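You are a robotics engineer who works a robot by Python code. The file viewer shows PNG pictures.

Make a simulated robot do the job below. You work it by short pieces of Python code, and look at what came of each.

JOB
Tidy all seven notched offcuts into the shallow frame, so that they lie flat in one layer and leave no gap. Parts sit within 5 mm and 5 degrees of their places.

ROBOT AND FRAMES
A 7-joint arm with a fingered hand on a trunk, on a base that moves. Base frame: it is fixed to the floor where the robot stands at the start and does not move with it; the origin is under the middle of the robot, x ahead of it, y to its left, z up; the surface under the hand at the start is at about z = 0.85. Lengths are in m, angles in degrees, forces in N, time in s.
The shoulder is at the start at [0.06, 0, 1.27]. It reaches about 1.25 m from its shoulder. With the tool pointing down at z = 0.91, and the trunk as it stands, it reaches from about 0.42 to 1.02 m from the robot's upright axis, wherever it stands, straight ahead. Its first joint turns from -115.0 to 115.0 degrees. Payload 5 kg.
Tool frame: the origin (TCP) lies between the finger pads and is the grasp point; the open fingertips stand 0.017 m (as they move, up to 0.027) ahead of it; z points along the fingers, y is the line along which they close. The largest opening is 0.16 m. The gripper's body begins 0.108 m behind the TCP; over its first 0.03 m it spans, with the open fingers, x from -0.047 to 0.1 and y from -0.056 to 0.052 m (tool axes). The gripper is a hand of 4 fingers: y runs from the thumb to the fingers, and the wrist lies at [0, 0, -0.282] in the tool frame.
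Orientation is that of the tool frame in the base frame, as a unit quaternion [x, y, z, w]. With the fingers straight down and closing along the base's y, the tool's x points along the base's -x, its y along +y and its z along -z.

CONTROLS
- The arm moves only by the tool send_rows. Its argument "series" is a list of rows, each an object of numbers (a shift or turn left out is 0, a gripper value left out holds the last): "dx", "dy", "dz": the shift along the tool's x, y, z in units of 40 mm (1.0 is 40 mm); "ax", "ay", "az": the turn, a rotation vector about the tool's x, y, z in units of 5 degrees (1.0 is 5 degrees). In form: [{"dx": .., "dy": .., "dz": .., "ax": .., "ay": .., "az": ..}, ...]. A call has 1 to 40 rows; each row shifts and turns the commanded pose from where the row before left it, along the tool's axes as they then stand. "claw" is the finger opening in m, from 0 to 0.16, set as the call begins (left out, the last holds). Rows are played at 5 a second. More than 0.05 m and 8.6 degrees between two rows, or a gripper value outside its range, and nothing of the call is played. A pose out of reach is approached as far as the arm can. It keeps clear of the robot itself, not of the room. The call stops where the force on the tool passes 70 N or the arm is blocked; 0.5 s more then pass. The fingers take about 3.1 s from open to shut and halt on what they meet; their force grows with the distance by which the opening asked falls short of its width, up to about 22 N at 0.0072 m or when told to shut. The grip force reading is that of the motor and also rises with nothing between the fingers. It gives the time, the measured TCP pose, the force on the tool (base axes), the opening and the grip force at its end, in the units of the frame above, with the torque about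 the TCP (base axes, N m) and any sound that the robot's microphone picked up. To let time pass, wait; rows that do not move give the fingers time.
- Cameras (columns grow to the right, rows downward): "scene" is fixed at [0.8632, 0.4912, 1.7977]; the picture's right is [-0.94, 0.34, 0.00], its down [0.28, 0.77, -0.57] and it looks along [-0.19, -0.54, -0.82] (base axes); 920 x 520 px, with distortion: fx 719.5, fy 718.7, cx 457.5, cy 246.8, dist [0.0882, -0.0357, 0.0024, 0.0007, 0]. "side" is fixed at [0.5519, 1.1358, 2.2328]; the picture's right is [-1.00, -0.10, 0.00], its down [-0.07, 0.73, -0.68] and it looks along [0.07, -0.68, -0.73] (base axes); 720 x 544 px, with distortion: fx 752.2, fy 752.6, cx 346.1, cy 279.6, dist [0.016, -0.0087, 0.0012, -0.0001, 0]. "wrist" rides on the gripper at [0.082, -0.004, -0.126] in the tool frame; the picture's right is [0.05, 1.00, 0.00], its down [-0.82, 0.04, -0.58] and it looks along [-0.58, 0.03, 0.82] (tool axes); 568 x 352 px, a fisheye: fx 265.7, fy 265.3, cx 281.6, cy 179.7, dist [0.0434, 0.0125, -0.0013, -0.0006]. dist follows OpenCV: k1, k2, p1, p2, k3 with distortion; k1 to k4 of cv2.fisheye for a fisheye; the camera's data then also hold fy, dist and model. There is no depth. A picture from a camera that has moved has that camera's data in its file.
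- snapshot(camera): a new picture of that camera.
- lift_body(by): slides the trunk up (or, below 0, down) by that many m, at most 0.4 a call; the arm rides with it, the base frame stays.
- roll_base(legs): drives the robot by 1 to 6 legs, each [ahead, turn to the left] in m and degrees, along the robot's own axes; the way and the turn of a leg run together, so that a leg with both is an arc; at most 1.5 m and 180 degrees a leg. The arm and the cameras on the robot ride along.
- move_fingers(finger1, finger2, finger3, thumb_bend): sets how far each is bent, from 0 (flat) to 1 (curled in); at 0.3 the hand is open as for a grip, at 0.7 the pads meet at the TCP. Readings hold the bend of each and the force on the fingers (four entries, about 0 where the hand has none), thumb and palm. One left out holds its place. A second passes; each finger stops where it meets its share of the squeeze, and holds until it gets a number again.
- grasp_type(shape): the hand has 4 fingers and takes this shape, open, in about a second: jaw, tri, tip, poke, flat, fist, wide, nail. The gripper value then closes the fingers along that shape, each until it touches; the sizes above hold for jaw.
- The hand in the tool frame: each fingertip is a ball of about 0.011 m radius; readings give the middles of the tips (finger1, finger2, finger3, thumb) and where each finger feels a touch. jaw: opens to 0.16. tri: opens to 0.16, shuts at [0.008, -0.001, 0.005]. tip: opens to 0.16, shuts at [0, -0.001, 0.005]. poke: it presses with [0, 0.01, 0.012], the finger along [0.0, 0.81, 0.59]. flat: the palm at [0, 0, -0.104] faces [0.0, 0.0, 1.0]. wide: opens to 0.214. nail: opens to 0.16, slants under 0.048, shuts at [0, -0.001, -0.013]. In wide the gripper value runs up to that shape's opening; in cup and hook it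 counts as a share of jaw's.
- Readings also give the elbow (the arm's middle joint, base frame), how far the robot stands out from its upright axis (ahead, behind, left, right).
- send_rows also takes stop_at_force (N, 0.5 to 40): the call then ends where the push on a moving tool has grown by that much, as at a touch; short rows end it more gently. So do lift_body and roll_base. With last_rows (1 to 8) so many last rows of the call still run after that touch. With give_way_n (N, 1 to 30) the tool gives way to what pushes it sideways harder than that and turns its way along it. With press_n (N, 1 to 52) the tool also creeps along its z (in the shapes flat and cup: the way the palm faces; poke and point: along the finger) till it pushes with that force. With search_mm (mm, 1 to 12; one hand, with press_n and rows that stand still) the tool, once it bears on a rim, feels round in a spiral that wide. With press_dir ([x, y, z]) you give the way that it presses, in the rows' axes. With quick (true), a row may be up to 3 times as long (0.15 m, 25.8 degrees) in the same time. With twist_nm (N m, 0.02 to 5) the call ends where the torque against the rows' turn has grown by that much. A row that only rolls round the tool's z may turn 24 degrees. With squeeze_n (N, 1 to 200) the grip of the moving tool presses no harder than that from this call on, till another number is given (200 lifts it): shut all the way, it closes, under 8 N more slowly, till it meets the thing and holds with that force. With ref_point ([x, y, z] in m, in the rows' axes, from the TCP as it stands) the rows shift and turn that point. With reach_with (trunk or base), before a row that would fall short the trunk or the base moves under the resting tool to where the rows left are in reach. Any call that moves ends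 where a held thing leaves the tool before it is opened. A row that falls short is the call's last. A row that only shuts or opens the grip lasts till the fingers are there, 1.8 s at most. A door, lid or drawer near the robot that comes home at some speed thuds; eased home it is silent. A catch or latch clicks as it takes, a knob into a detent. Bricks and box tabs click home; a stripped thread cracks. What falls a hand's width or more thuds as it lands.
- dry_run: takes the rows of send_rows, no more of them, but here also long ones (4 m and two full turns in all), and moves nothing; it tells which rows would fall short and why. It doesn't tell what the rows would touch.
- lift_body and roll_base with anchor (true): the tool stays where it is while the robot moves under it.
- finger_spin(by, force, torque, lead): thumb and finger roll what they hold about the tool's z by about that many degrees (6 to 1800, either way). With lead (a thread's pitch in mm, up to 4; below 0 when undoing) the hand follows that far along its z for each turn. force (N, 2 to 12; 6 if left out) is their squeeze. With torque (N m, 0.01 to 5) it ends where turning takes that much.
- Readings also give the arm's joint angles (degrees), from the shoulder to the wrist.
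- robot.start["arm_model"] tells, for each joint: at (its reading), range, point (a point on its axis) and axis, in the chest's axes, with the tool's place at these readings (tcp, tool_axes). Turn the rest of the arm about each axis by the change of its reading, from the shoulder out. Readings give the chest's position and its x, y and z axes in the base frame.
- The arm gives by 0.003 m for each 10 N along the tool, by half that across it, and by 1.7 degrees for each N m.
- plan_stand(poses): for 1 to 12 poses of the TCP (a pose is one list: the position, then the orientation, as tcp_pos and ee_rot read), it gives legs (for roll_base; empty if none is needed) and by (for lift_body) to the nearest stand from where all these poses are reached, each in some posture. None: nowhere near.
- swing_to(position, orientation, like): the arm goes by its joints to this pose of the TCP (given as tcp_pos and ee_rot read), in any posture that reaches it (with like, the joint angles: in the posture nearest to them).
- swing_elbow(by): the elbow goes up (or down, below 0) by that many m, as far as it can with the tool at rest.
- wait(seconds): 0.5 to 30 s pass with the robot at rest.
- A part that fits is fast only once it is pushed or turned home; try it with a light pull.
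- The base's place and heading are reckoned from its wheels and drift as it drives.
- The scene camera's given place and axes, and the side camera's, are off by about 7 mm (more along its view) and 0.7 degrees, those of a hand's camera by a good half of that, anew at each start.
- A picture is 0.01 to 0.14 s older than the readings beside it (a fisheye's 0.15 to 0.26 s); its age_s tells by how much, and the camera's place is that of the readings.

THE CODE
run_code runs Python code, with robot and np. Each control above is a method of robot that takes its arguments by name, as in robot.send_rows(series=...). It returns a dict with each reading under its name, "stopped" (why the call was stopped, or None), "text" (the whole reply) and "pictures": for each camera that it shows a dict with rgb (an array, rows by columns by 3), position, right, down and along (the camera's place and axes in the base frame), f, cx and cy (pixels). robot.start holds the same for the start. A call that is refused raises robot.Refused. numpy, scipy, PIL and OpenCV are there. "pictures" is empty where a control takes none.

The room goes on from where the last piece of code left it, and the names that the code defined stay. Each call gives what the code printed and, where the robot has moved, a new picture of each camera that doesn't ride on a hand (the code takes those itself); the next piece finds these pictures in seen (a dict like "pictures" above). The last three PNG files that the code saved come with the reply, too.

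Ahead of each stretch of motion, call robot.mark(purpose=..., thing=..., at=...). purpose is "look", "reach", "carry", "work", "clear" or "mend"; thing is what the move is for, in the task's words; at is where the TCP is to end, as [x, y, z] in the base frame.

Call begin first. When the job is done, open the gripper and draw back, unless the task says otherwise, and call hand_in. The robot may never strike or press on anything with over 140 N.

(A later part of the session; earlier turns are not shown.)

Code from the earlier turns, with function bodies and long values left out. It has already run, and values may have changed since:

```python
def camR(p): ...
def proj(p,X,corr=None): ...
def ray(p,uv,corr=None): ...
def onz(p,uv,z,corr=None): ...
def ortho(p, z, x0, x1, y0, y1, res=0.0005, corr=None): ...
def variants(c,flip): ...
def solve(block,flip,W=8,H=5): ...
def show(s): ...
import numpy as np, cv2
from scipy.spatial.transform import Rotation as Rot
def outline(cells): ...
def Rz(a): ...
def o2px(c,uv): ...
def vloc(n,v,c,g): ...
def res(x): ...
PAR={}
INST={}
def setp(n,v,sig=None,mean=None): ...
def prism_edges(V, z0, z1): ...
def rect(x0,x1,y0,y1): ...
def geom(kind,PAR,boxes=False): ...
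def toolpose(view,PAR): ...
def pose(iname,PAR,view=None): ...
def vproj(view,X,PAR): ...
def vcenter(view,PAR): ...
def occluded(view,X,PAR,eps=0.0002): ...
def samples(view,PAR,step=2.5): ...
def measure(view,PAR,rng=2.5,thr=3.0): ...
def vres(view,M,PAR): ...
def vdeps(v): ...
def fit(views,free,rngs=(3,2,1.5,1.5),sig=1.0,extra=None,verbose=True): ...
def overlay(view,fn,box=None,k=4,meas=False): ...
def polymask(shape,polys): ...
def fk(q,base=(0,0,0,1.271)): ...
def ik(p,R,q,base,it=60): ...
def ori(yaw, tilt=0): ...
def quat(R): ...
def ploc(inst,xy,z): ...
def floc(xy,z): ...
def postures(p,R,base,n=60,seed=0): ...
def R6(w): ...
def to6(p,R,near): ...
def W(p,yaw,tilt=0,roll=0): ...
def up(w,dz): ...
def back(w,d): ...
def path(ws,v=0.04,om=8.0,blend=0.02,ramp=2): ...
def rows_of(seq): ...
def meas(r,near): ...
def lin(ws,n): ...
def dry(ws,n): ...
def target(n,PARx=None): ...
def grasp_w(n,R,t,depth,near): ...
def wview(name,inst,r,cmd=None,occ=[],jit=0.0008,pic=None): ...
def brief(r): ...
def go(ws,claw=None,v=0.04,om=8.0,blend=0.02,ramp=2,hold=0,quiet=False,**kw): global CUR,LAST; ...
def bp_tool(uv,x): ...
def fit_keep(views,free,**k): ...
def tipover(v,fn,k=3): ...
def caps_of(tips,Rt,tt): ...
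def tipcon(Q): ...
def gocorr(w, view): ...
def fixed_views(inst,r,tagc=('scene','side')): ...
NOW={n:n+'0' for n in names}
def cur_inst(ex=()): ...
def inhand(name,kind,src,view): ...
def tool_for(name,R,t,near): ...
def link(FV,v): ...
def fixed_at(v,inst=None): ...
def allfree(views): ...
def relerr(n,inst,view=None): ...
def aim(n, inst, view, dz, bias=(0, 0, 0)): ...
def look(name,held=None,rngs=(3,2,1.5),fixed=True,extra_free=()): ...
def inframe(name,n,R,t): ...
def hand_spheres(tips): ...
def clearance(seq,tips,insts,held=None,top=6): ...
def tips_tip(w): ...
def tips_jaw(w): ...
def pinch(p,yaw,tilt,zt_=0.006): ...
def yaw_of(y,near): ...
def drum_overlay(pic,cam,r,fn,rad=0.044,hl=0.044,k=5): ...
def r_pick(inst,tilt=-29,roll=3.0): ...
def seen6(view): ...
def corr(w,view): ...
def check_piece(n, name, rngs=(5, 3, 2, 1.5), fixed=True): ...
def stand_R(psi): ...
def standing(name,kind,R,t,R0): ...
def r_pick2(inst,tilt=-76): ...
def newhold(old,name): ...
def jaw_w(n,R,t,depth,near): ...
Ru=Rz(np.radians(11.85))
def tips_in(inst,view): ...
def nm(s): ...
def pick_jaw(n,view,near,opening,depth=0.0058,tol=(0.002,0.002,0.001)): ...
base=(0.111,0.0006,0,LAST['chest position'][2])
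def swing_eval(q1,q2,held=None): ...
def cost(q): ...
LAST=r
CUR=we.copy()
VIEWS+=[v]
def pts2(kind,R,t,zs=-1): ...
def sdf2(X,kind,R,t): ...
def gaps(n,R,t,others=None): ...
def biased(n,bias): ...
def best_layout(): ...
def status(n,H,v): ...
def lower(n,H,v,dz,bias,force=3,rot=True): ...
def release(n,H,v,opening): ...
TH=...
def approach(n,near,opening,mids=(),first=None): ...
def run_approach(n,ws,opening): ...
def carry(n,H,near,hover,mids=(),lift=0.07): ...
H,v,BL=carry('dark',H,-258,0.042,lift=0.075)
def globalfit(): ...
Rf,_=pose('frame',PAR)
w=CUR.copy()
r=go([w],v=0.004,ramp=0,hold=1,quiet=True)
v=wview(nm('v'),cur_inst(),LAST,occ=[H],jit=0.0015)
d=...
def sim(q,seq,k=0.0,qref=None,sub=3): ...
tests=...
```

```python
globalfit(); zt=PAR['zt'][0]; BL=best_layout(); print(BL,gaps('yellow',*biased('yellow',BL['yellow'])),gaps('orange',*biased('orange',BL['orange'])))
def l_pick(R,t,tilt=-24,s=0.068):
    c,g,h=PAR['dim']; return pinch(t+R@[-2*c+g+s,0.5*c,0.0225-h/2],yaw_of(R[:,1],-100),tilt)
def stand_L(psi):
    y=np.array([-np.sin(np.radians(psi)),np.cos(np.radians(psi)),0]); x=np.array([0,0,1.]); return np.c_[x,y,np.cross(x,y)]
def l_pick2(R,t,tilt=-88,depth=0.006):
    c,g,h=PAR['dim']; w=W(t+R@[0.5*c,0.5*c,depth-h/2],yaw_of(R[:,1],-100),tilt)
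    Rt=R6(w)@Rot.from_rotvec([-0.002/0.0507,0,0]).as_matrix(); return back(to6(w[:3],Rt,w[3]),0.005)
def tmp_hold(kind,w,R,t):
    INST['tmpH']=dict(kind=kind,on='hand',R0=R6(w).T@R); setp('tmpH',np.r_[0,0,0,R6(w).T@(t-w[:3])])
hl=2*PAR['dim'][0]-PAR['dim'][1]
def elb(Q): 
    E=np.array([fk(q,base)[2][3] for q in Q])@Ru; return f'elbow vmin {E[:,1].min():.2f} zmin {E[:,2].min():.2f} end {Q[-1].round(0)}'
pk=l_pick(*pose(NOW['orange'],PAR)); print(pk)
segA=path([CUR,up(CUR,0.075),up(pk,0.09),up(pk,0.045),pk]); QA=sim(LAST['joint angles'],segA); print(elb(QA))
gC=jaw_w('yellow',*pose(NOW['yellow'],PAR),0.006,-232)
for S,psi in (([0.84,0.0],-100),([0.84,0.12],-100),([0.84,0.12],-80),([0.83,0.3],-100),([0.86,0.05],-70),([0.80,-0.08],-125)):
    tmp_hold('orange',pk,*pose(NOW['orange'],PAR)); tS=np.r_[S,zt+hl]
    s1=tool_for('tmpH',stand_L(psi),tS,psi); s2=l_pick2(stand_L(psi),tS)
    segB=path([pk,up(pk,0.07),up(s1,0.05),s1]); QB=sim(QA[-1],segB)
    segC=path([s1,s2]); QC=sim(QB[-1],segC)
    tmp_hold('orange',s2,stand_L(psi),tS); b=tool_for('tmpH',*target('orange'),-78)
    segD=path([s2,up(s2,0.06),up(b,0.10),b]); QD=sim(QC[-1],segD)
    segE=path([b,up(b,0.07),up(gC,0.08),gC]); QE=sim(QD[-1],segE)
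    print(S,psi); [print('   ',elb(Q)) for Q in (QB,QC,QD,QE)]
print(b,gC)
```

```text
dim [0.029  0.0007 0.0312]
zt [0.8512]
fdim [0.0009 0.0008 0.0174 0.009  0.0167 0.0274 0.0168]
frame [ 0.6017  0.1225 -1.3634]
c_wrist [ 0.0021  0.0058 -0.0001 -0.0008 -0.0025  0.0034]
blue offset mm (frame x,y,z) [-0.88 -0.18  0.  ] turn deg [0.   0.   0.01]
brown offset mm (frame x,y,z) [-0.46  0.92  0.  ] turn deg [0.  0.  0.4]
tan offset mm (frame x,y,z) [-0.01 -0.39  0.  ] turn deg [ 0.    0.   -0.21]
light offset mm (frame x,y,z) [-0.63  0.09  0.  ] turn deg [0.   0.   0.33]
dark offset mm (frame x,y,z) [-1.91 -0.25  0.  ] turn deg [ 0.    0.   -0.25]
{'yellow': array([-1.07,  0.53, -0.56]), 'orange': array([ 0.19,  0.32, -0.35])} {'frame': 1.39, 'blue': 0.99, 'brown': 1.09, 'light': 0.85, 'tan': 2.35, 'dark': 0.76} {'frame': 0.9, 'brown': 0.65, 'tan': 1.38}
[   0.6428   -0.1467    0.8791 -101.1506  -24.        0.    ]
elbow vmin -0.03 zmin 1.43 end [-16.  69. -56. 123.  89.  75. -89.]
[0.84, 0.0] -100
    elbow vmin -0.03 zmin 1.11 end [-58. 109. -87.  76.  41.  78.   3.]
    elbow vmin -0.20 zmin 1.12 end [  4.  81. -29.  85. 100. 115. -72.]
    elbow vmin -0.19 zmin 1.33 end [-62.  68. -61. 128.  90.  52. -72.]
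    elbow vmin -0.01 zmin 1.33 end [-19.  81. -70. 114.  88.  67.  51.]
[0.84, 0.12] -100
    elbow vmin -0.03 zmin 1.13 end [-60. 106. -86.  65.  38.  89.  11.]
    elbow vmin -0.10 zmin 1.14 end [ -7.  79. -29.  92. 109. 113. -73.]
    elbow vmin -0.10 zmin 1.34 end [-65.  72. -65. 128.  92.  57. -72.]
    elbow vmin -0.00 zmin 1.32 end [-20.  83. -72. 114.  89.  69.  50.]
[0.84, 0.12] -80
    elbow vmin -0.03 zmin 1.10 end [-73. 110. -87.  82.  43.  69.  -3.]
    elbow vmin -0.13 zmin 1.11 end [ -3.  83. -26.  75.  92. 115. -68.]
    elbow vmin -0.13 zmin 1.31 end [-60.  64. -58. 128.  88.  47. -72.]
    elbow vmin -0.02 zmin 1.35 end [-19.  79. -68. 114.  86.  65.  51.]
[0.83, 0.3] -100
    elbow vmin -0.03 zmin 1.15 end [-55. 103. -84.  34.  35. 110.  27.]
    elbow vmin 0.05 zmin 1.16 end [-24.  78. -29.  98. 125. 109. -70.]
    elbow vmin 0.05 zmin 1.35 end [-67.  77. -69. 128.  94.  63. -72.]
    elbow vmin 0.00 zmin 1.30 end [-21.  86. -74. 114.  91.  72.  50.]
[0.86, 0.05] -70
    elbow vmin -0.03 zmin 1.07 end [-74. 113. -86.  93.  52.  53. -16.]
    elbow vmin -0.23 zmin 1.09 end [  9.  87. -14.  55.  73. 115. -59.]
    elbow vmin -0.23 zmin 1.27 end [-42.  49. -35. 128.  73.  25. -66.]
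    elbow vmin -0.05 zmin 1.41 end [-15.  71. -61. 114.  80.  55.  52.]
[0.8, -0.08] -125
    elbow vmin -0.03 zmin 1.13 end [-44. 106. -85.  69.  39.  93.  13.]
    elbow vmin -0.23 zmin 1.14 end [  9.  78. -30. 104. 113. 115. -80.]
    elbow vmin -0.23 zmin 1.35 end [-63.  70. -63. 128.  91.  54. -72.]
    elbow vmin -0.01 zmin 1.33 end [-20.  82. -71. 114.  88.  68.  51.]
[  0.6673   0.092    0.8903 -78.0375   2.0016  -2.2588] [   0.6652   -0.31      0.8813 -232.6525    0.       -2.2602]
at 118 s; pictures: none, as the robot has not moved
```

```python
def tips_grip(w): return [[0.03,0.095,0.0045],[0,w/2+0.0088,0.006],[-0.03,0.095,0.0045],[0,-w/2-0.0088,0.006]]
for S,psi in (([0.83,0.06],-110),([0.83,0.12],-105)):
    tmp_hold('orange',pk,*pose(NOW['orange'],PAR)); tS=np.r_[S,zt+hl]
    s1=tool_for('tmpH',stand_L(psi),tS,psi); s2=l_pick2(stand_L(psi),tS); print(s1,s2)
    clearance(segA[3:],tips_tip(0.05),cur_inst())
    wsB=[up(pk,0.07),up(s1,0.045),s1]
    segB=path([pk]+wsB); clearance(segB,tips_grip(0.028),cur_inst(['orange']),'tmpH',top=8)
    INST['tmpS']=dict(kind='orange',on='free',R0=stand_L(psi)); setp('tmpS',np.r_[0,0,0,tS])
    segC=path([s1,s2]); clearance(segC,tips_jaw(0.06),cur_inst(['orange'])+['tmpS'],top=8)
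    tmp_hold('orange',s2,stand_L(psi),tS); b=tool_for('tmpH',*target('orange'),-78)
    wsD=[up(s2,0.06),up(b,0.10),up(b,0.042)]
    segD=path([s2]+wsD); clearance(segD,tips_jaw(0.028),cur_inst(['orange']),'tmpH',top=8); clearance([up(b,0.005)],tips_jaw(0.026),cur_inst(['orange']),'tmpH',top=8)
    allw=[CUR,up(CUR,0.075),up(pk,0.09),pk]+wsB+[s2]+wsD+[b]
    print(robot.dry_run(series=rows_of(lin(allw,[1,7,1,1,7,1,12,1,7,1,1])))['text'].split('\n')[0])
    Q=sim(QA[-1],segB+segC[1:]+segD[1:]); print(elb(Q),'j6 max',Q[:,5].max())
    m=9
    for q in Q[len(segB)-2:len(segB)+len(segC)]:
        pts=fk(q,base)[2]; F=np.linspace(pts[3],pts[5],20); Lp=np.linspace(tS-[0,0,hl],tS+[0,0,hl],5); m=min(m,np.linalg.norm(F[:,None]-Lp[None],axis=-1).min())
    print('forearm axis to standing piece',m)
```

```text
[   0.8479    0.0667    0.9216 -110.       66.       -0.    ] [   0.8385    0.0414    0.9232 -112.2588  -88.0016   -0.0789]
thumb-orange0 8.0@24; f2-orange0 9.5@24; thumb-table 10.5@24; f2-table 12.0@24; f3-table 15.3@24; f1-table 39.7@24
held-table 0.0@0; f3-table 1.2@0; thumb-table 10.5@0; f2-table 12.0@0; held-frame 13.0@9; cam-table 22.2@17; f1-table 25.6@0; f3-yellow0 45.4@0
lug-table 4.4@22; f3-tmpS 15.9@19; f2-tmpS 16.1@9; f1-tmpS 16.2@22; thumb-tmpS 16.7@0; cam-table 22.2@0; wrist-table 24.9@22; palm-table 25.1@22
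held-table 0.0@0; lug-table 4.4@0; held-brownF 10.8@17; held-tanF 10.9@17; wrist-table 24.9@0; palm-table 25.1@0; held-frame 25.2@17; wrist-yellow0 25.6@0
held-brownF 0.2@0; held-tanF 1.3@0; thumb-frame 1.3@0; held-frame 1.5@0; f1-frame 1.9@0; f2-frame 2.9@0; thumb-tanF 3.4@0; thumb-brownF 3.5@0
every row is in reach
elbow vmin -0.13 zmin 1.13 end [-67.  72. -71. 128.  88.  61. -70.] j6 max 114.962935895907
forearm axis to standing piece 0.23864103745231893
[   0.8472    0.1282    0.9216 -105.       66.       -0.    ] [   0.8401    0.1022    0.9232 -107.2588  -88.0016   -0.0789]
thumb-orange0 8.0@24; f2-orange0 9.5@24; thumb-table 10.5@24; f2-table 12.0@24; f3-table 15.3@24; f1-table 39.7@24
held-table 0.0@0; f3-table 1.2@0; thumb-table 10.5@0; held-frame 11.1@9; f2-table 12.0@0; cam-table 22.2@17; f1-table 25.6@0; held-tanF 38.4@6
lug-table 4.4@22; f3-tmpS 15.9@19; f2-tmpS 16.1@9; f1-tmpS 16.2@22; thumb-tmpS 16.7@0; cam-table 22.2@0; wrist-table 24.9@22; palm-table 25.1@22
held-table 0.0@0; lug-table 4.4@0; held-brownF 10.8@17; held-tanF 10.9@17; wrist-table 24.9@0; palm-table 25.1@0; held-frame 25.2@17; thumb-tanF 27.1@17
held-brownF 0.2@0; held-tanF 1.3@0; thumb-frame 1.3@0; held-frame 1.5@0; f1-frame 1.9@0; f2-frame 2.9@0; thumb-tanF 3.4@0; thumb-brownF 3.5@0
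every row is in reach
elbow vmin -0.08 zmin 1.13 end [-67.  72. -71. 128.  88.  61. -70.] j6 max 114.01275583769352
forearm axis to standing piece 0.23864102822875083
at 118 s; pictures: scene, side
```

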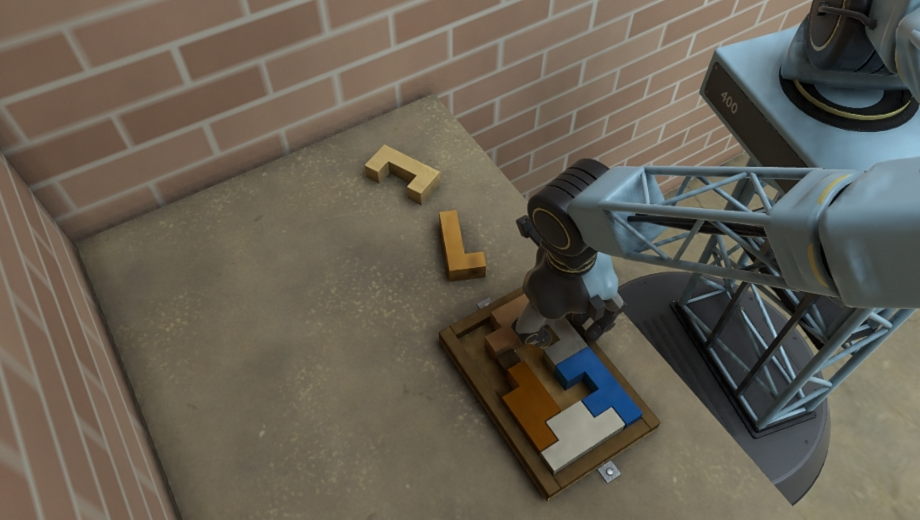

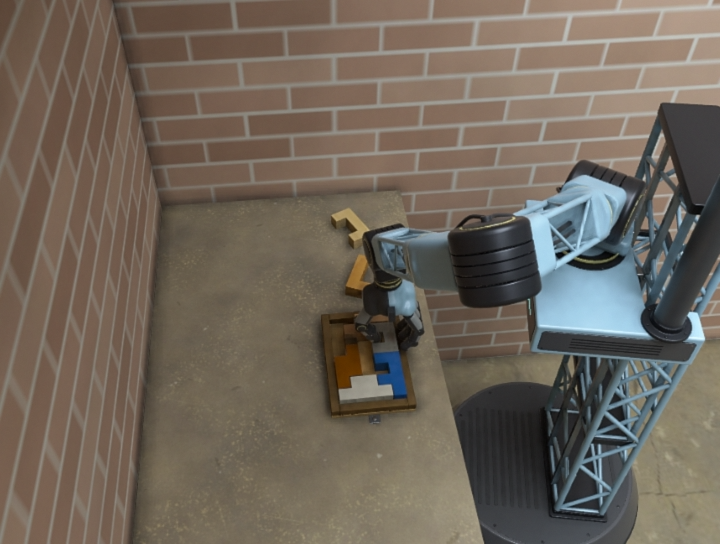

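```python
robot.mark(purpose='clear',thing=TH['dark'],at=list(map(float,up(CUR,0.07)[:3])))
w1=up(CUR,0.075)+[0.008,-0.02,0,8,0,1]
r=go([up(CUR,0.04),w1],quiet=True,blend=0.012)
robot.mark(purpose='reach',thing=TH['orange'],at=list(map(float,pk[:3])))
LAST=robot.grasp_type(shape='tip')
v,FV=look(nm('v'),extra_free=['darkF']); relerr('dark','darkF'); VIEWS+=[v]; overlay(v,'a.png',k=3)
ws=[up(pk,0.09),up(pk,0.042)]
seq=path([CUR]+ws); clearance(seq,tips_tip(0.16),cur_inst())
dr=robot.dry_run(series=rows_of(seq+[pk])); print(dr['text'].split('\n')[0])
r=go(ws,claw=0.05,hold=1); print('elbow',np.array(r['elbow'])@Ru)
v,FV=check_piece('orange',nm('orange'),rngs=(7,5,3,2,1.5)); overlay(v,'b.png',k=2); VIEWS+=[v]
print(l_pick(*pose(NOW['orange'],PAR))-seen6(v))
```

```text
fit [(794, 0.2), (820, 0.11), (300, 0.15)]
dark offset mm (frame x,y,z) [-1.75 -0.24  0.  ] turn deg [ 0.    0.   -0.15]
thumb-table 52.5@23; f2-table 54.0@23; thumb-tanF 55.2@0; f3-table 57.3@23; thumb-darkF 57.4@10; thumb-orange0 57.7@23
every row is in reach
t 125.5 stop None tcp [   0.6416   -0.147     0.9228 -101.4443  -24.1963    0.0462] F [0.3, 0.2, -0.1] T [0.01, 0.03, -0.02] w 0.0502 gf 0.0 ff [0.1, 0.1, 0.0, 0.1, 0.0, 0.0]
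   tips [[0.03, 0.1249, -0.0156], [-0.0002, 0.0353, 0.0059], [-0.0297, 0.1243, -0.0151], [0.0, -0.0382, 0.004]] q [-17.3, 63.5, -58.4, 124.5, 84.3, 74.5, -86.4]
    joints allow a turn about the tool's z of: [250.0, -90.0]
   cmd [   0.6428   -0.1467    0.9211 -101.1506  -24.        0.    ]
elbow [ 0.6268 -0.0265  1.4715]
fit [(384, 0.17), (807, 0.11), (342, 0.14)]
orange moved [ 0.0002 -0.0001  0.0008]
[ 0.0009 -0.0014 -0.0425  0.2853  0.2399 -0.1442]
at 125 s; pictures: scene, side, a.png, b.png
```

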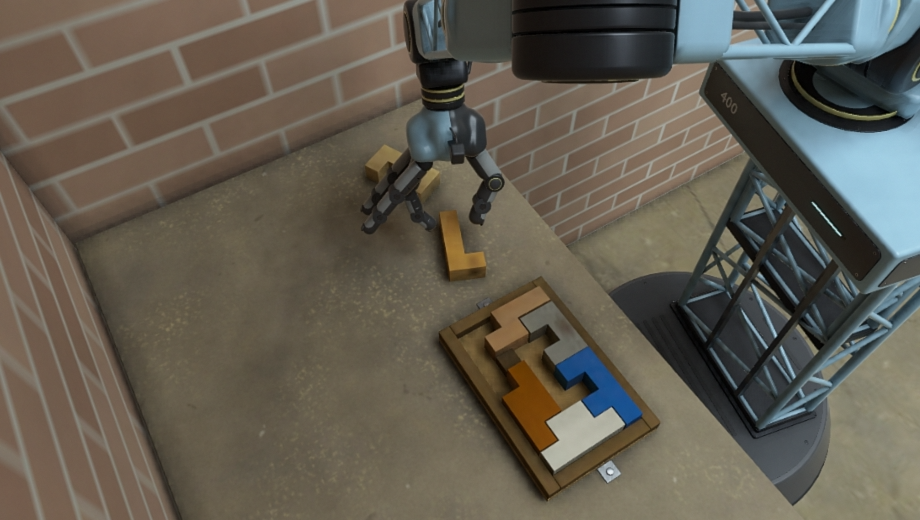

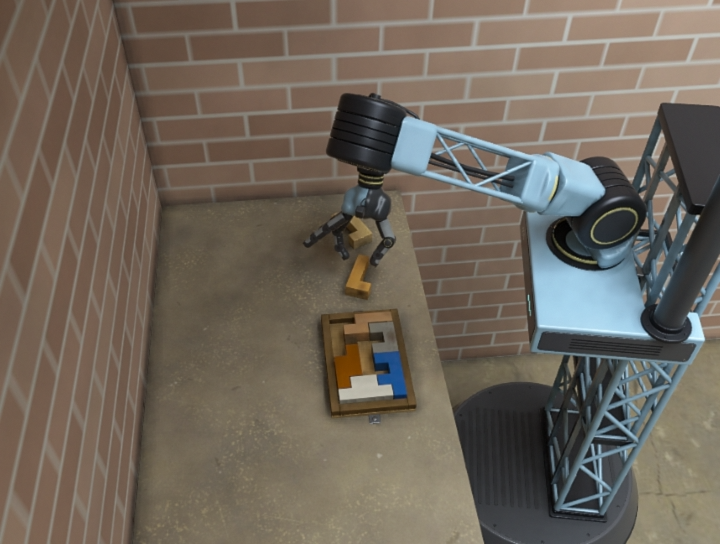

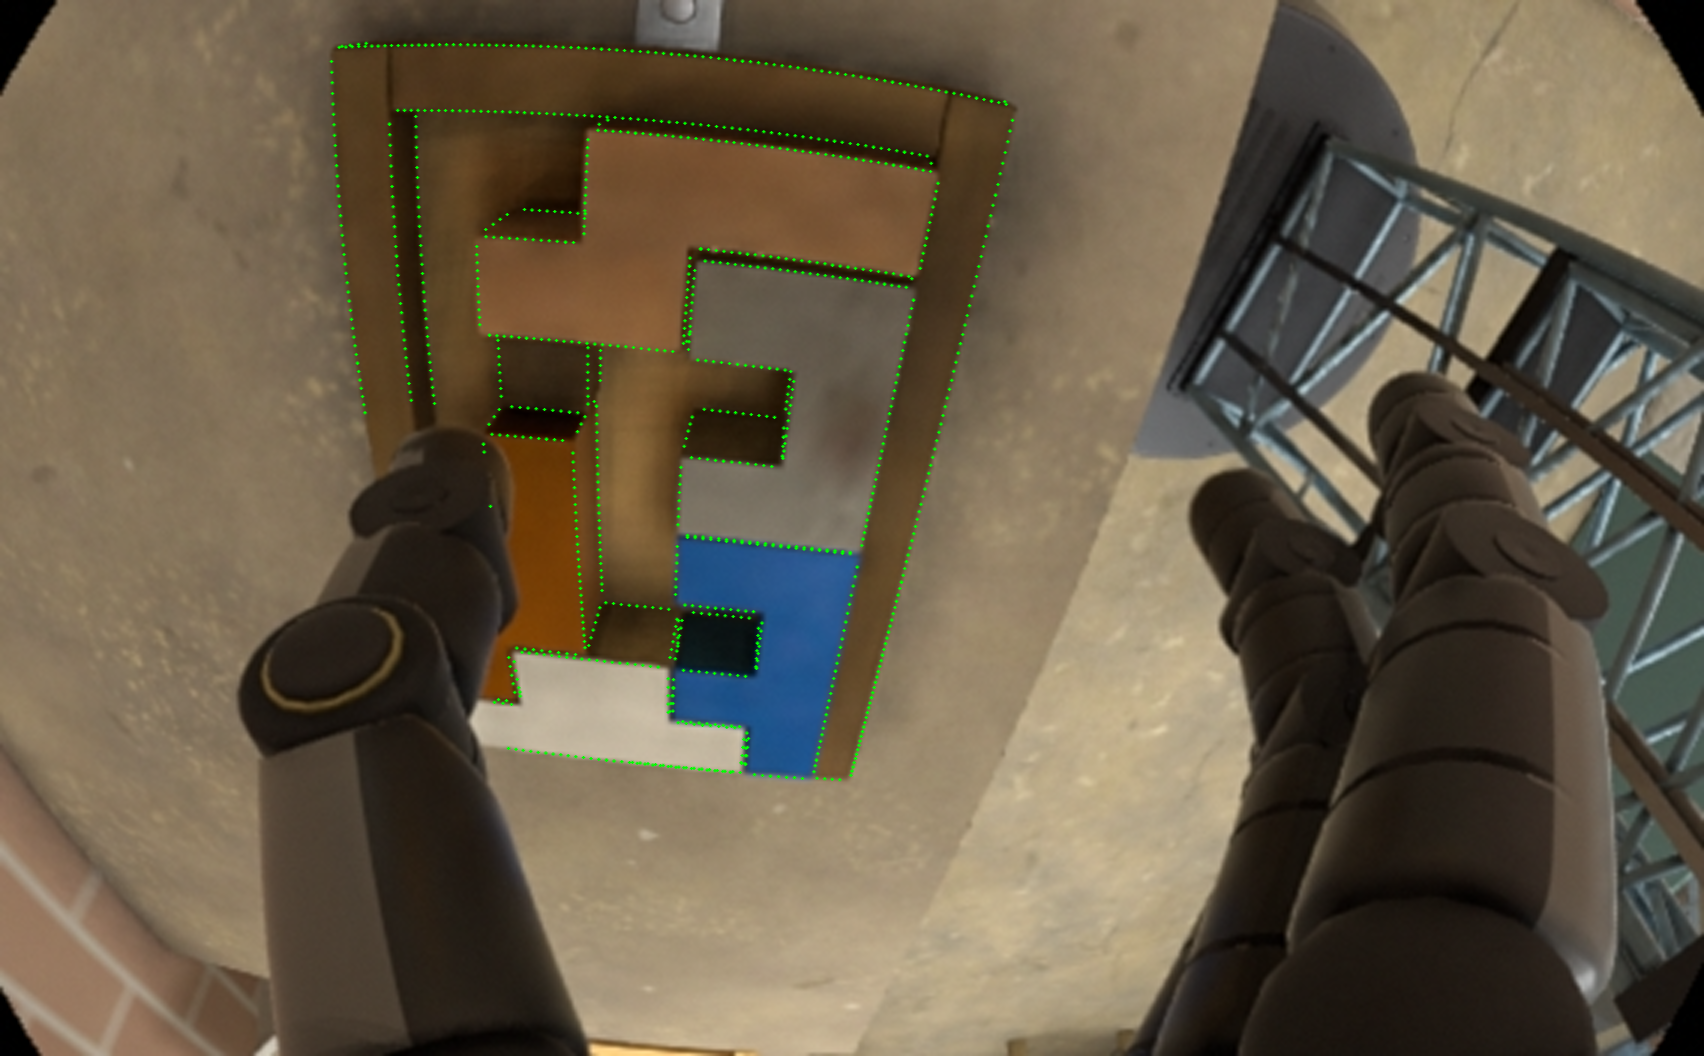

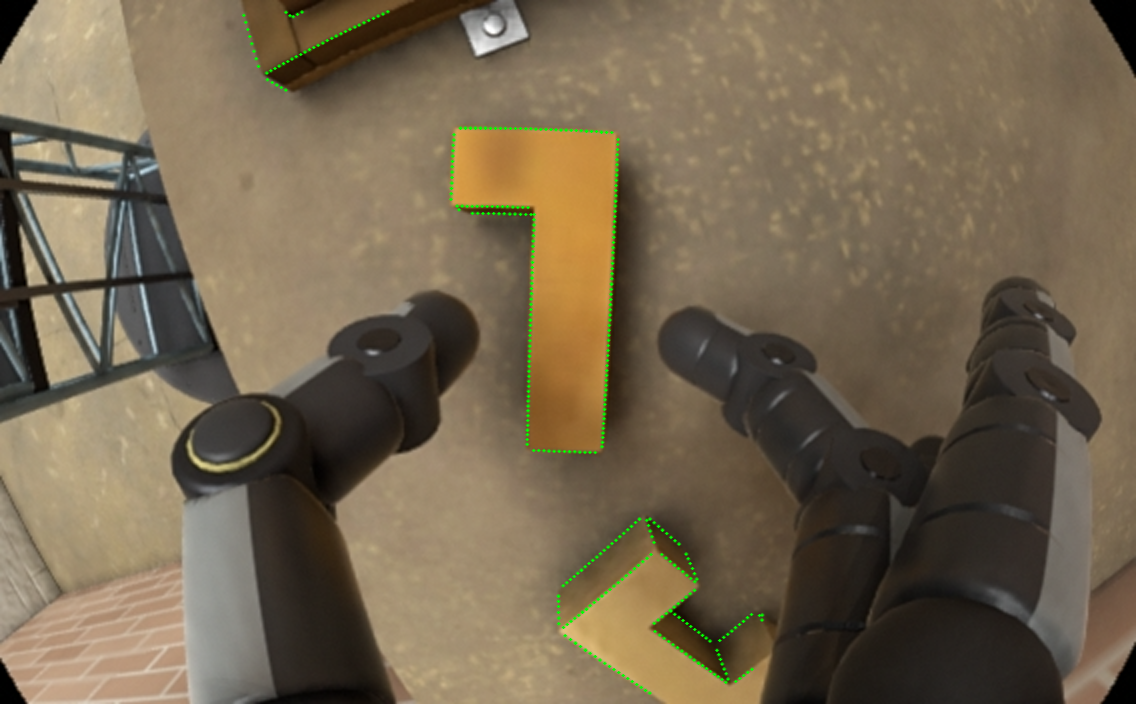

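```python
w=corr(l_pick(*pose(NOW['orange'],PAR)),v)
r=go([w],v=0.02,claw=0.044,hold=1,quiet=True)
v,FV=check_piece('orange',nm('orange')); e=l_pick(*pose(NOW['orange'],PAR))-seen6(v); print(R6(CUR).T@e[:3],e)
if np.abs(e[:3]).max()<0.003:
    r=go([],claw=0.016,hold=1,squeeze_n=18)
    H=nm('orangeH'); inhand(H,'orange',NOW['orange'],v); del NOW['orange']
    v,FV=look(nm('v'),H,rngs=(6,4,3,2,1.5)); print(np.degrees(PAR[H][:3]),PAR[H][3:]); tips_in(H,v)
overlay(v,'w.png',k=2)
```

```text
fit [(370, 0.16), (827, 0.11), (336, 0.14)]
orange moved [-0.0003 -0.0001  0.0019]
[-0.0017  0.001  -0.0005] [ 0.0007 -0.0019 -0.0002 -0.1603 -0.2797  0.3103]
t 128.5 stop None tcp [   0.6416   -0.1457    0.8806 -100.8406  -23.7173   -0.2949] F [0.4, 0.0, 0.1] T [0.01, -0.02, 0.0] w 0.0256 gf 17.8 ff [0.1, 15.3, 0.1, 0.1, 15.3, 0.0]
   tips [[0.0298, 0.1124, -0.0037], [-0.0003, 0.0205, 0.005], [-0.03, 0.1102, -0.0039], [0.0003, -0.024, 0.0035]] q [-16.0, 67.6, -55.1, 123.4, 88.9, 73.0, -89.1]
    mean force: [0.21, 0.04, 0.03]
    touch: [-, [0.0001, 0.0135, 0.0053], -, [0.0, -0.0133, 0.0031]]
    joints allow a turn about the tool's z of: [260.0, -80.0]
   cmd [   0.6436   -0.1481    0.8786 -100.8653  -23.7601   -0.1442]
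fit [(339, 0.15), (818, 0.1), (321, 0.13)]
[-0.3043 -0.7353  0.347 ] [ 0.0061 -0.0147  0.0155]
tips in piece [[-15.0, 126.8, 27.7], [9.8, 35.2, 7.0], [39.6, 125.3, 3.1], [10.3, -9.3, 8.5]]
at 128 s; pictures: scene, side, w.png
```

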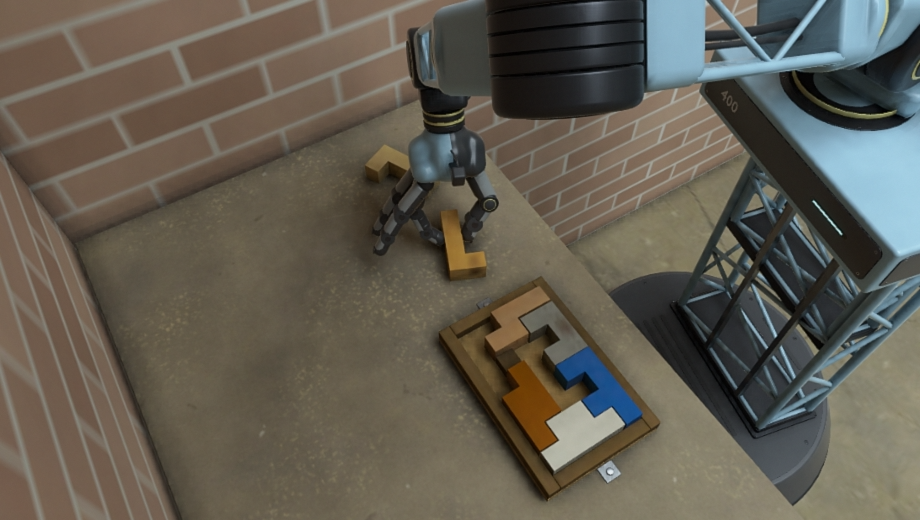

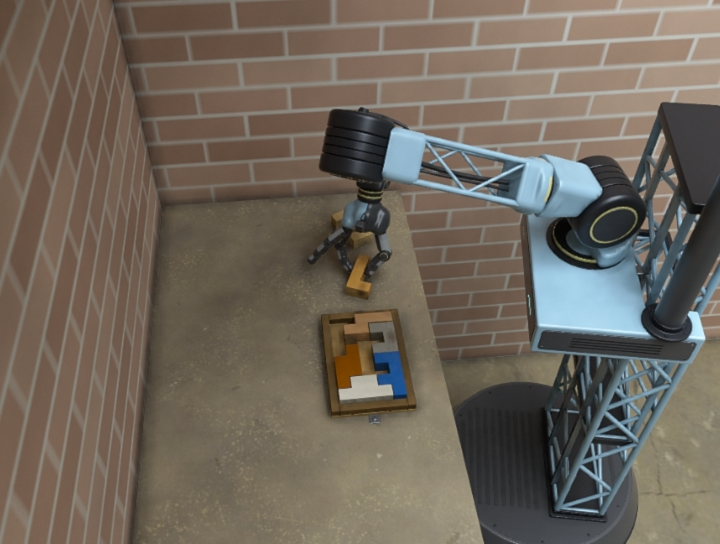

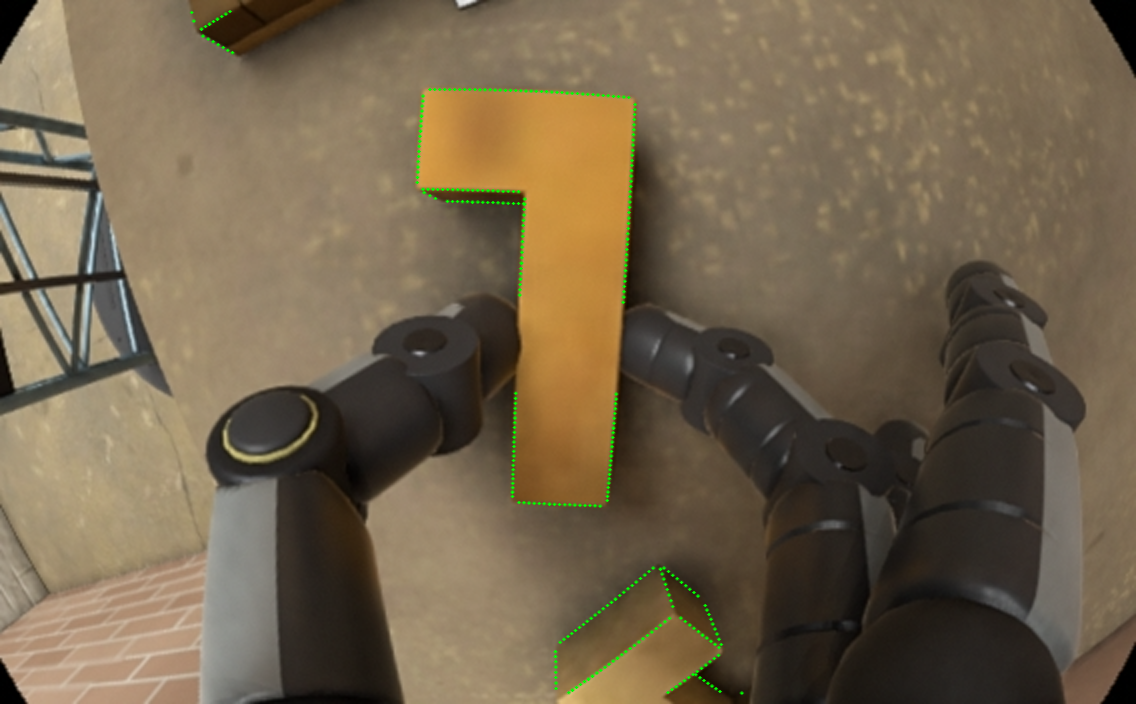

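```python
psi=-108; tS=np.r_[0.83,0.08,zt+hl]
s1=tool_for(H,stand_L(psi),tS,psi); print(s1)
ws=[up(CUR,0.085)+[0.015,0,0,0,3,0],up(s1,0.06)+[-0.01,-0.02,0,0,-8,0],up(s1,0.014)]
seq=path([CUR]+ws); clearance(seq[2:]+[s1],tips_grip(0.028),cur_inst(),H,top=7)
dr=robot.dry_run(series=rows_of(seq+[s1])); print(dr['text'].split('\n')[0])
if 'every row' in dr['text']:
    robot.mark(purpose='carry',thing=TH['orange'],at=list(map(float,s1[:3])))
    r=go(ws,hold=1); print('elbow',r['elbow'])
    H=newhold(H,nm('orangeH'))
    v,FV=look(nm('v'),H,rngs=(7,5,3,2,1.5)); print(np.degrees(PAR[H][:3]),PAR[H][3:]); Rb,tb=pose(H,PAR,v); print(Rb,tb-tS); overlay(v,'w.png',k=2)
```

```text
[   0.8476    0.0865    0.9203 -107.8259   65.5445    0.6013]
held-table 0.0@15; cam-table 22.1@15; held-frame 27.4@7; f1-table 28.5@15; f3-table 38.4@0; held-yellow0 44.1@0; thumb-table 46.7@0
every row is in reach
t 132.4 stop None tcp [   0.8477    0.087     0.9356 -107.7547   65.5731    0.3733] F [-0.2, 0.3, -0.5] T [0.04, -0.01, 0.0] w 0.0255 gf 18.1 ff [0.0, 15.1, 0.1, 0.1, 15.2, 0.1]
   tips [[0.0296, 0.1011, 0.003], [-0.0003, 0.0205, 0.005], [-0.0303, 0.1029, 0.0022], [0.0003, -0.024, 0.0035]] q [-56.3, 102.3, -81.5, 66.3, 33.3, 90.3, 13.6]
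    touch: [-, [0.0005, 0.0136, 0.0047], -, [-0.0004, -0.0133, 0.0028]]
    joints allow a turn about the tool's z of: [0.0, -230.0]
   cmd [   0.8476    0.0865    0.9343 -107.8259   65.5445    0.6013]
elbow [0.4786, 0.3819, 1.1592]
fit [(485, 0.2), (706, 0.1), (160, 0.15)]
[ 0.6485 -0.8697  0.7288] [ 0.006  -0.0145  0.0156]
[[-0.0035  0.9461  0.324 ]
 [ 0.0032 -0.324   0.9461]
 [ 1.      0.0043 -0.0019]] [-0.0017  0.0002  0.0145]
at 132 s; pictures: scene, side, w.png
```

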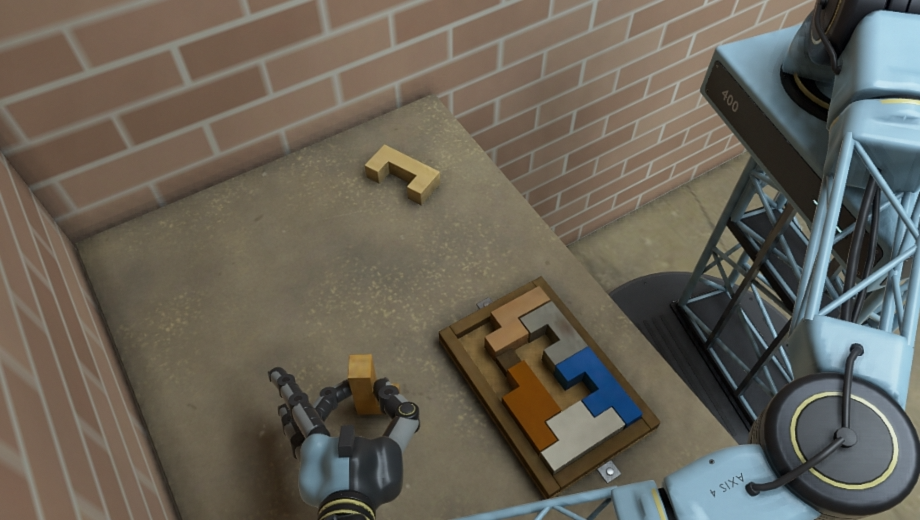

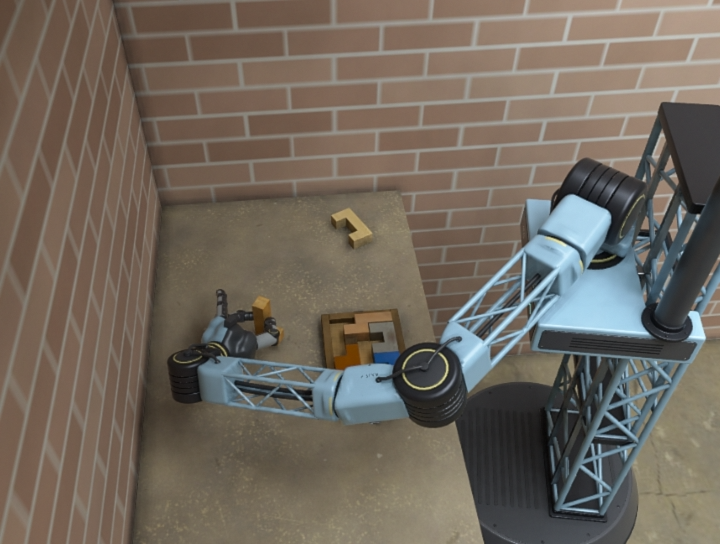

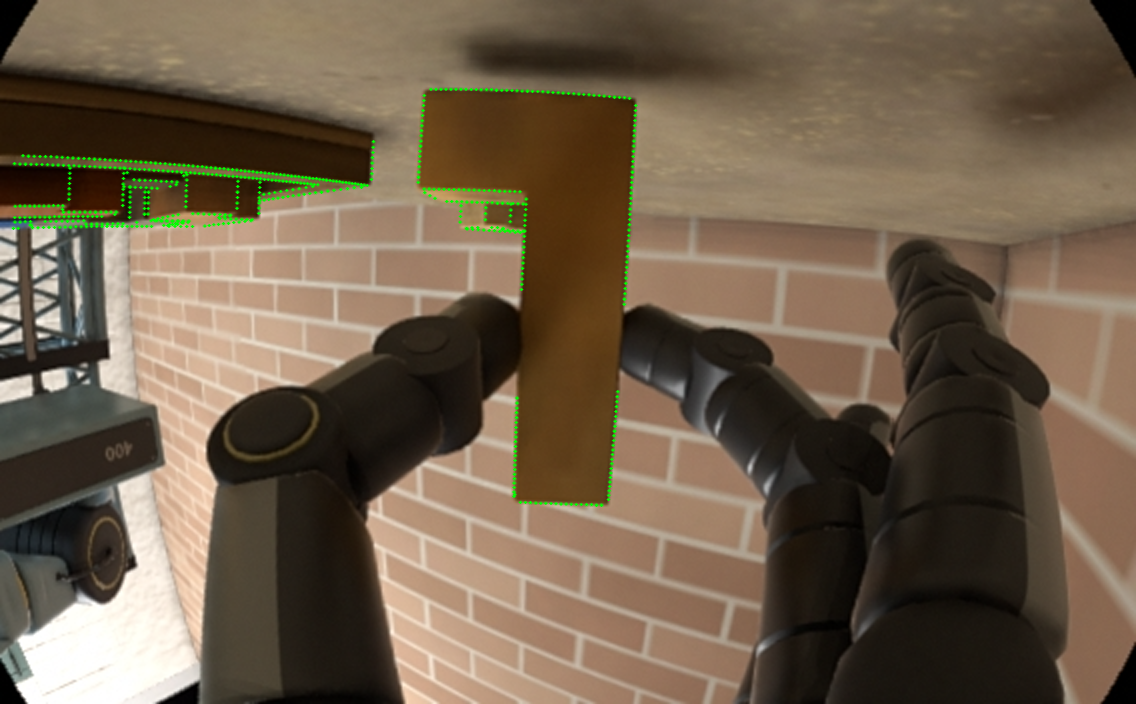

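```python
w=up(CUR,-0.0175)
print(robot.dry_run(series=rows_of(path([CUR,w],v=0.004,ramp=0)))['text'].split('\n')[0])
r=go([w],v=0.004,ramp=0,stop_at_force=2.5)
v,FV=look(nm('v'),H); Rb,tb=pose(H,PAR,v); print(Rb,tb-tS)
s2=l_pick2(stand_L(yaw_of(Rb[:,1],psi)),np.r_[tb[:2],zt+hl]); print(s2)
mid=(CUR+s2)/2; mid[2]+=0.004
print(robot.dry_run(series=rows_of(path([CUR,mid,up(s2,0.006),s2])))['text'].split('\n')[0])
```

```text
every row is in reach
t 134.2 stop stopped in row 5: the force on the tool changed by as much as was asked; the commanded pose now lies on the row's line, as far along as the tool got tcp [   0.8476    0.09      0.9195 -107.8047   65.5165    0.4513] F [-0.2, -0.2, 1.3] T [-0.01, 0.04, -0.02] w 0.0255 gf 18.1 ff [0.0, 15.3, 0.0, 0.0, 15.5, 0.0]
   tips [[0.0296, 0.1011, 0.003], [-0.0003, 0.0205, 0.005], [-0.0303, 0.1029, 0.0022], [0.0003, -0.024, 0.0035]] q [-55.6, 101.0, -78.0, 65.1, 30.5, 89.5, 16.2]
    touch: [-, [-0.0005, 0.0144, 0.0051], -, [-0.0002, -0.0148, 0.0038]]
    joints allow a turn about the tool's z of: [10.0, -230.0]
    stopped in row 5: the force on the tool changed by as much as was asked; the commanded pose now lies on the row's line, as far along as the tool got
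   cmd [   0.8476    0.09      0.9195 -107.8047   65.5165    0.4513]
fit [(287, 0.18), (713, 0.1), (159, 0.14)]
[[ 0.0051  0.9454  0.3257]
 [ 0.0089 -0.3258  0.9454]
 [ 0.9999 -0.0019 -0.01  ]] [-0.001   0.0026 -0.0003]
[   0.8378    0.0642    0.9232 -111.2719  -88.0016   -0.0789]
every row is in reach
at 134 s; pictures: scene, side
```

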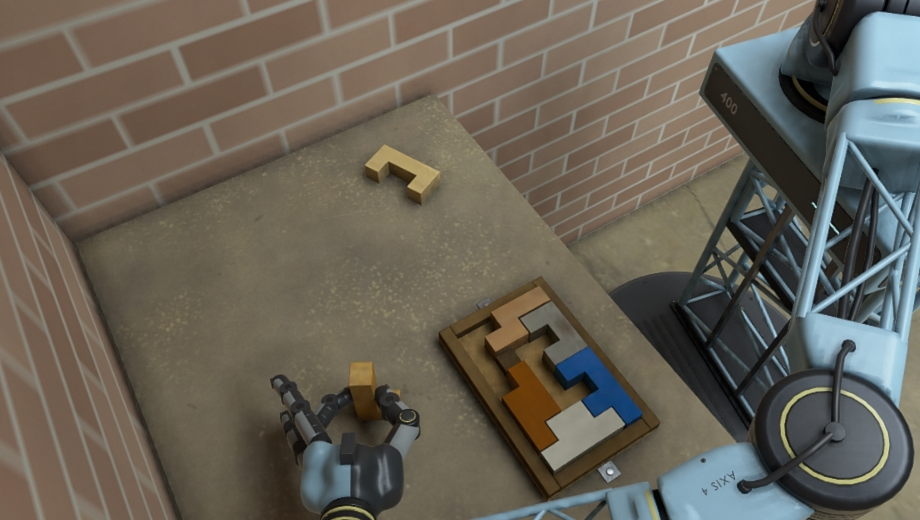

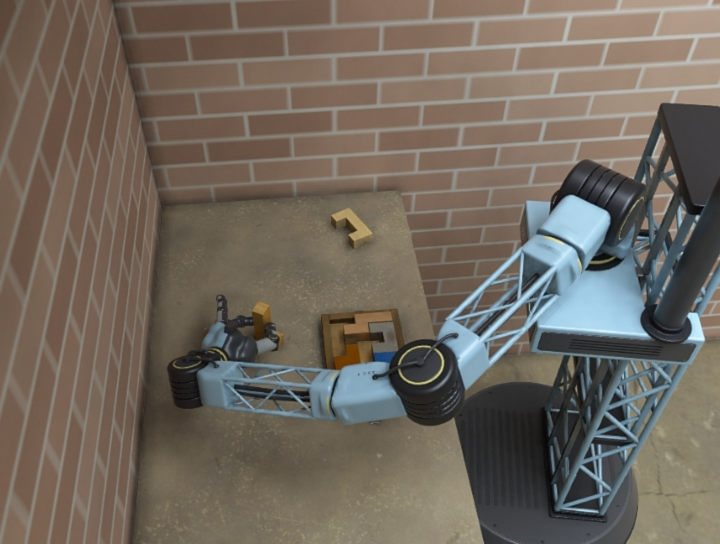

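```python
standing(nm('orangeS'),'orange',Rb,tb,stand_L(0))
robot.mark(purpose='reach',thing='orange offcut, new grip to turn it over',at=list(map(float,s2[:3])))
LAST=robot.grasp_type(shape='jaw'); brief(LAST)
old=PAR[NOW['orange']].copy()
v,FV=check_piece('orange',nm('orangeS')); overlay(v,'a.png',k=2)
if np.abs(PAR[NOW['orange']]-old)[:2].max()<0.003:
    s2=l_pick2(*pose(NOW['orange'],PAR)); mid=(CUR+s2)/2; mid[2]+=0.004
    ws=[mid,up(s2,0.005)]
    seq=path([CUR]+ws); clearance(seq,tips_jaw(0.064),cur_inst())
    dr=robot.dry_run(series=rows_of(seq+[s2])); print(dr['text'].split('\n')[0])
    if 'every row' in dr['text']:
        r=go(ws,claw=0.064,hold=1); print('elbow',np.array(r['elbow'])@Ru)
        v,FV=check_piece('orange',nm('orangeS'),rngs=(8,5,3,2,1.5)); e=l_pick2(*pose(NOW['orange'],PAR))-seen6(v); print(R6(CUR).T@e[:3],e); overlay(v,'w.png',k=2)
```

```text
t 135.1 stop None tcp [   0.8476    0.09      0.9191 -107.8047   65.5165    0.4513] F [0.2, -0.2, 0.4] T [0.0, -0.01, -0.01] w 0.1594 gf 0.0 ff [0.0, 0.0, 0.0, 0.0, 0.0, 0.0]
   tips [[0.03, 0.0912, 0.006], [0.0006, 0.0817, 0.0089], [-0.0304, 0.0839, 0.011], [0.0, -0.0857, 0.0071]] q [-55.6, 101.0, -78.0, 65.1, 30.6, 89.4, 16.3]
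fit [(320, 0.17), (751, 0.1), (172, 0.15)]
orange moved [-0.0002  0.     -0.0028]
lug-table 9.4@22; thumb-orangeS_42 17.7@0; f3-orangeS_42 18.0@19; f1-orangeS_42 18.2@22; f2-orangeS_42 18.2@22; cam-table 21.4@0
every row is in reach
t 140.1 stop None tcp [   0.8371    0.0622    0.928  -111.6067  -88.3362   -0.1426] F [0.4, 0.9, -0.3] T [0.0, 0.01, 0.0] w 0.0632 gf 0.1 ff [0.0, 0.0, 0.1, 0.0, 0.0, 0.0]
   tips [[0.0307, 0.0414, 0.0065], [0.0004, 0.0424, 0.007], [-0.0302, 0.0423, 0.0064], [-0.0001, -0.044, 0.0041]] q [6.0, 73.2, -16.0, 100.3, 102.6, 101.9, -80.1]
    joints allow a turn about the tool's z of: [250.0, -90.0]
   cmd [   0.8375    0.0642    0.9282 -111.4322  -88.0016   -0.0789]
elbow [ 0.6313 -0.1957  1.3758]
fit [(484, 0.2), (808, 0.11), (365, 0.14)]
orange moved [ 0.0002 -0.0004  0.0165]
[-0.0053  0.0003 -0.0007] [-0.     -0.0009 -0.0053  0.9542  0.1315 -0.0104]
at 140 s; pictures: scene, side, a.png, w.png
```

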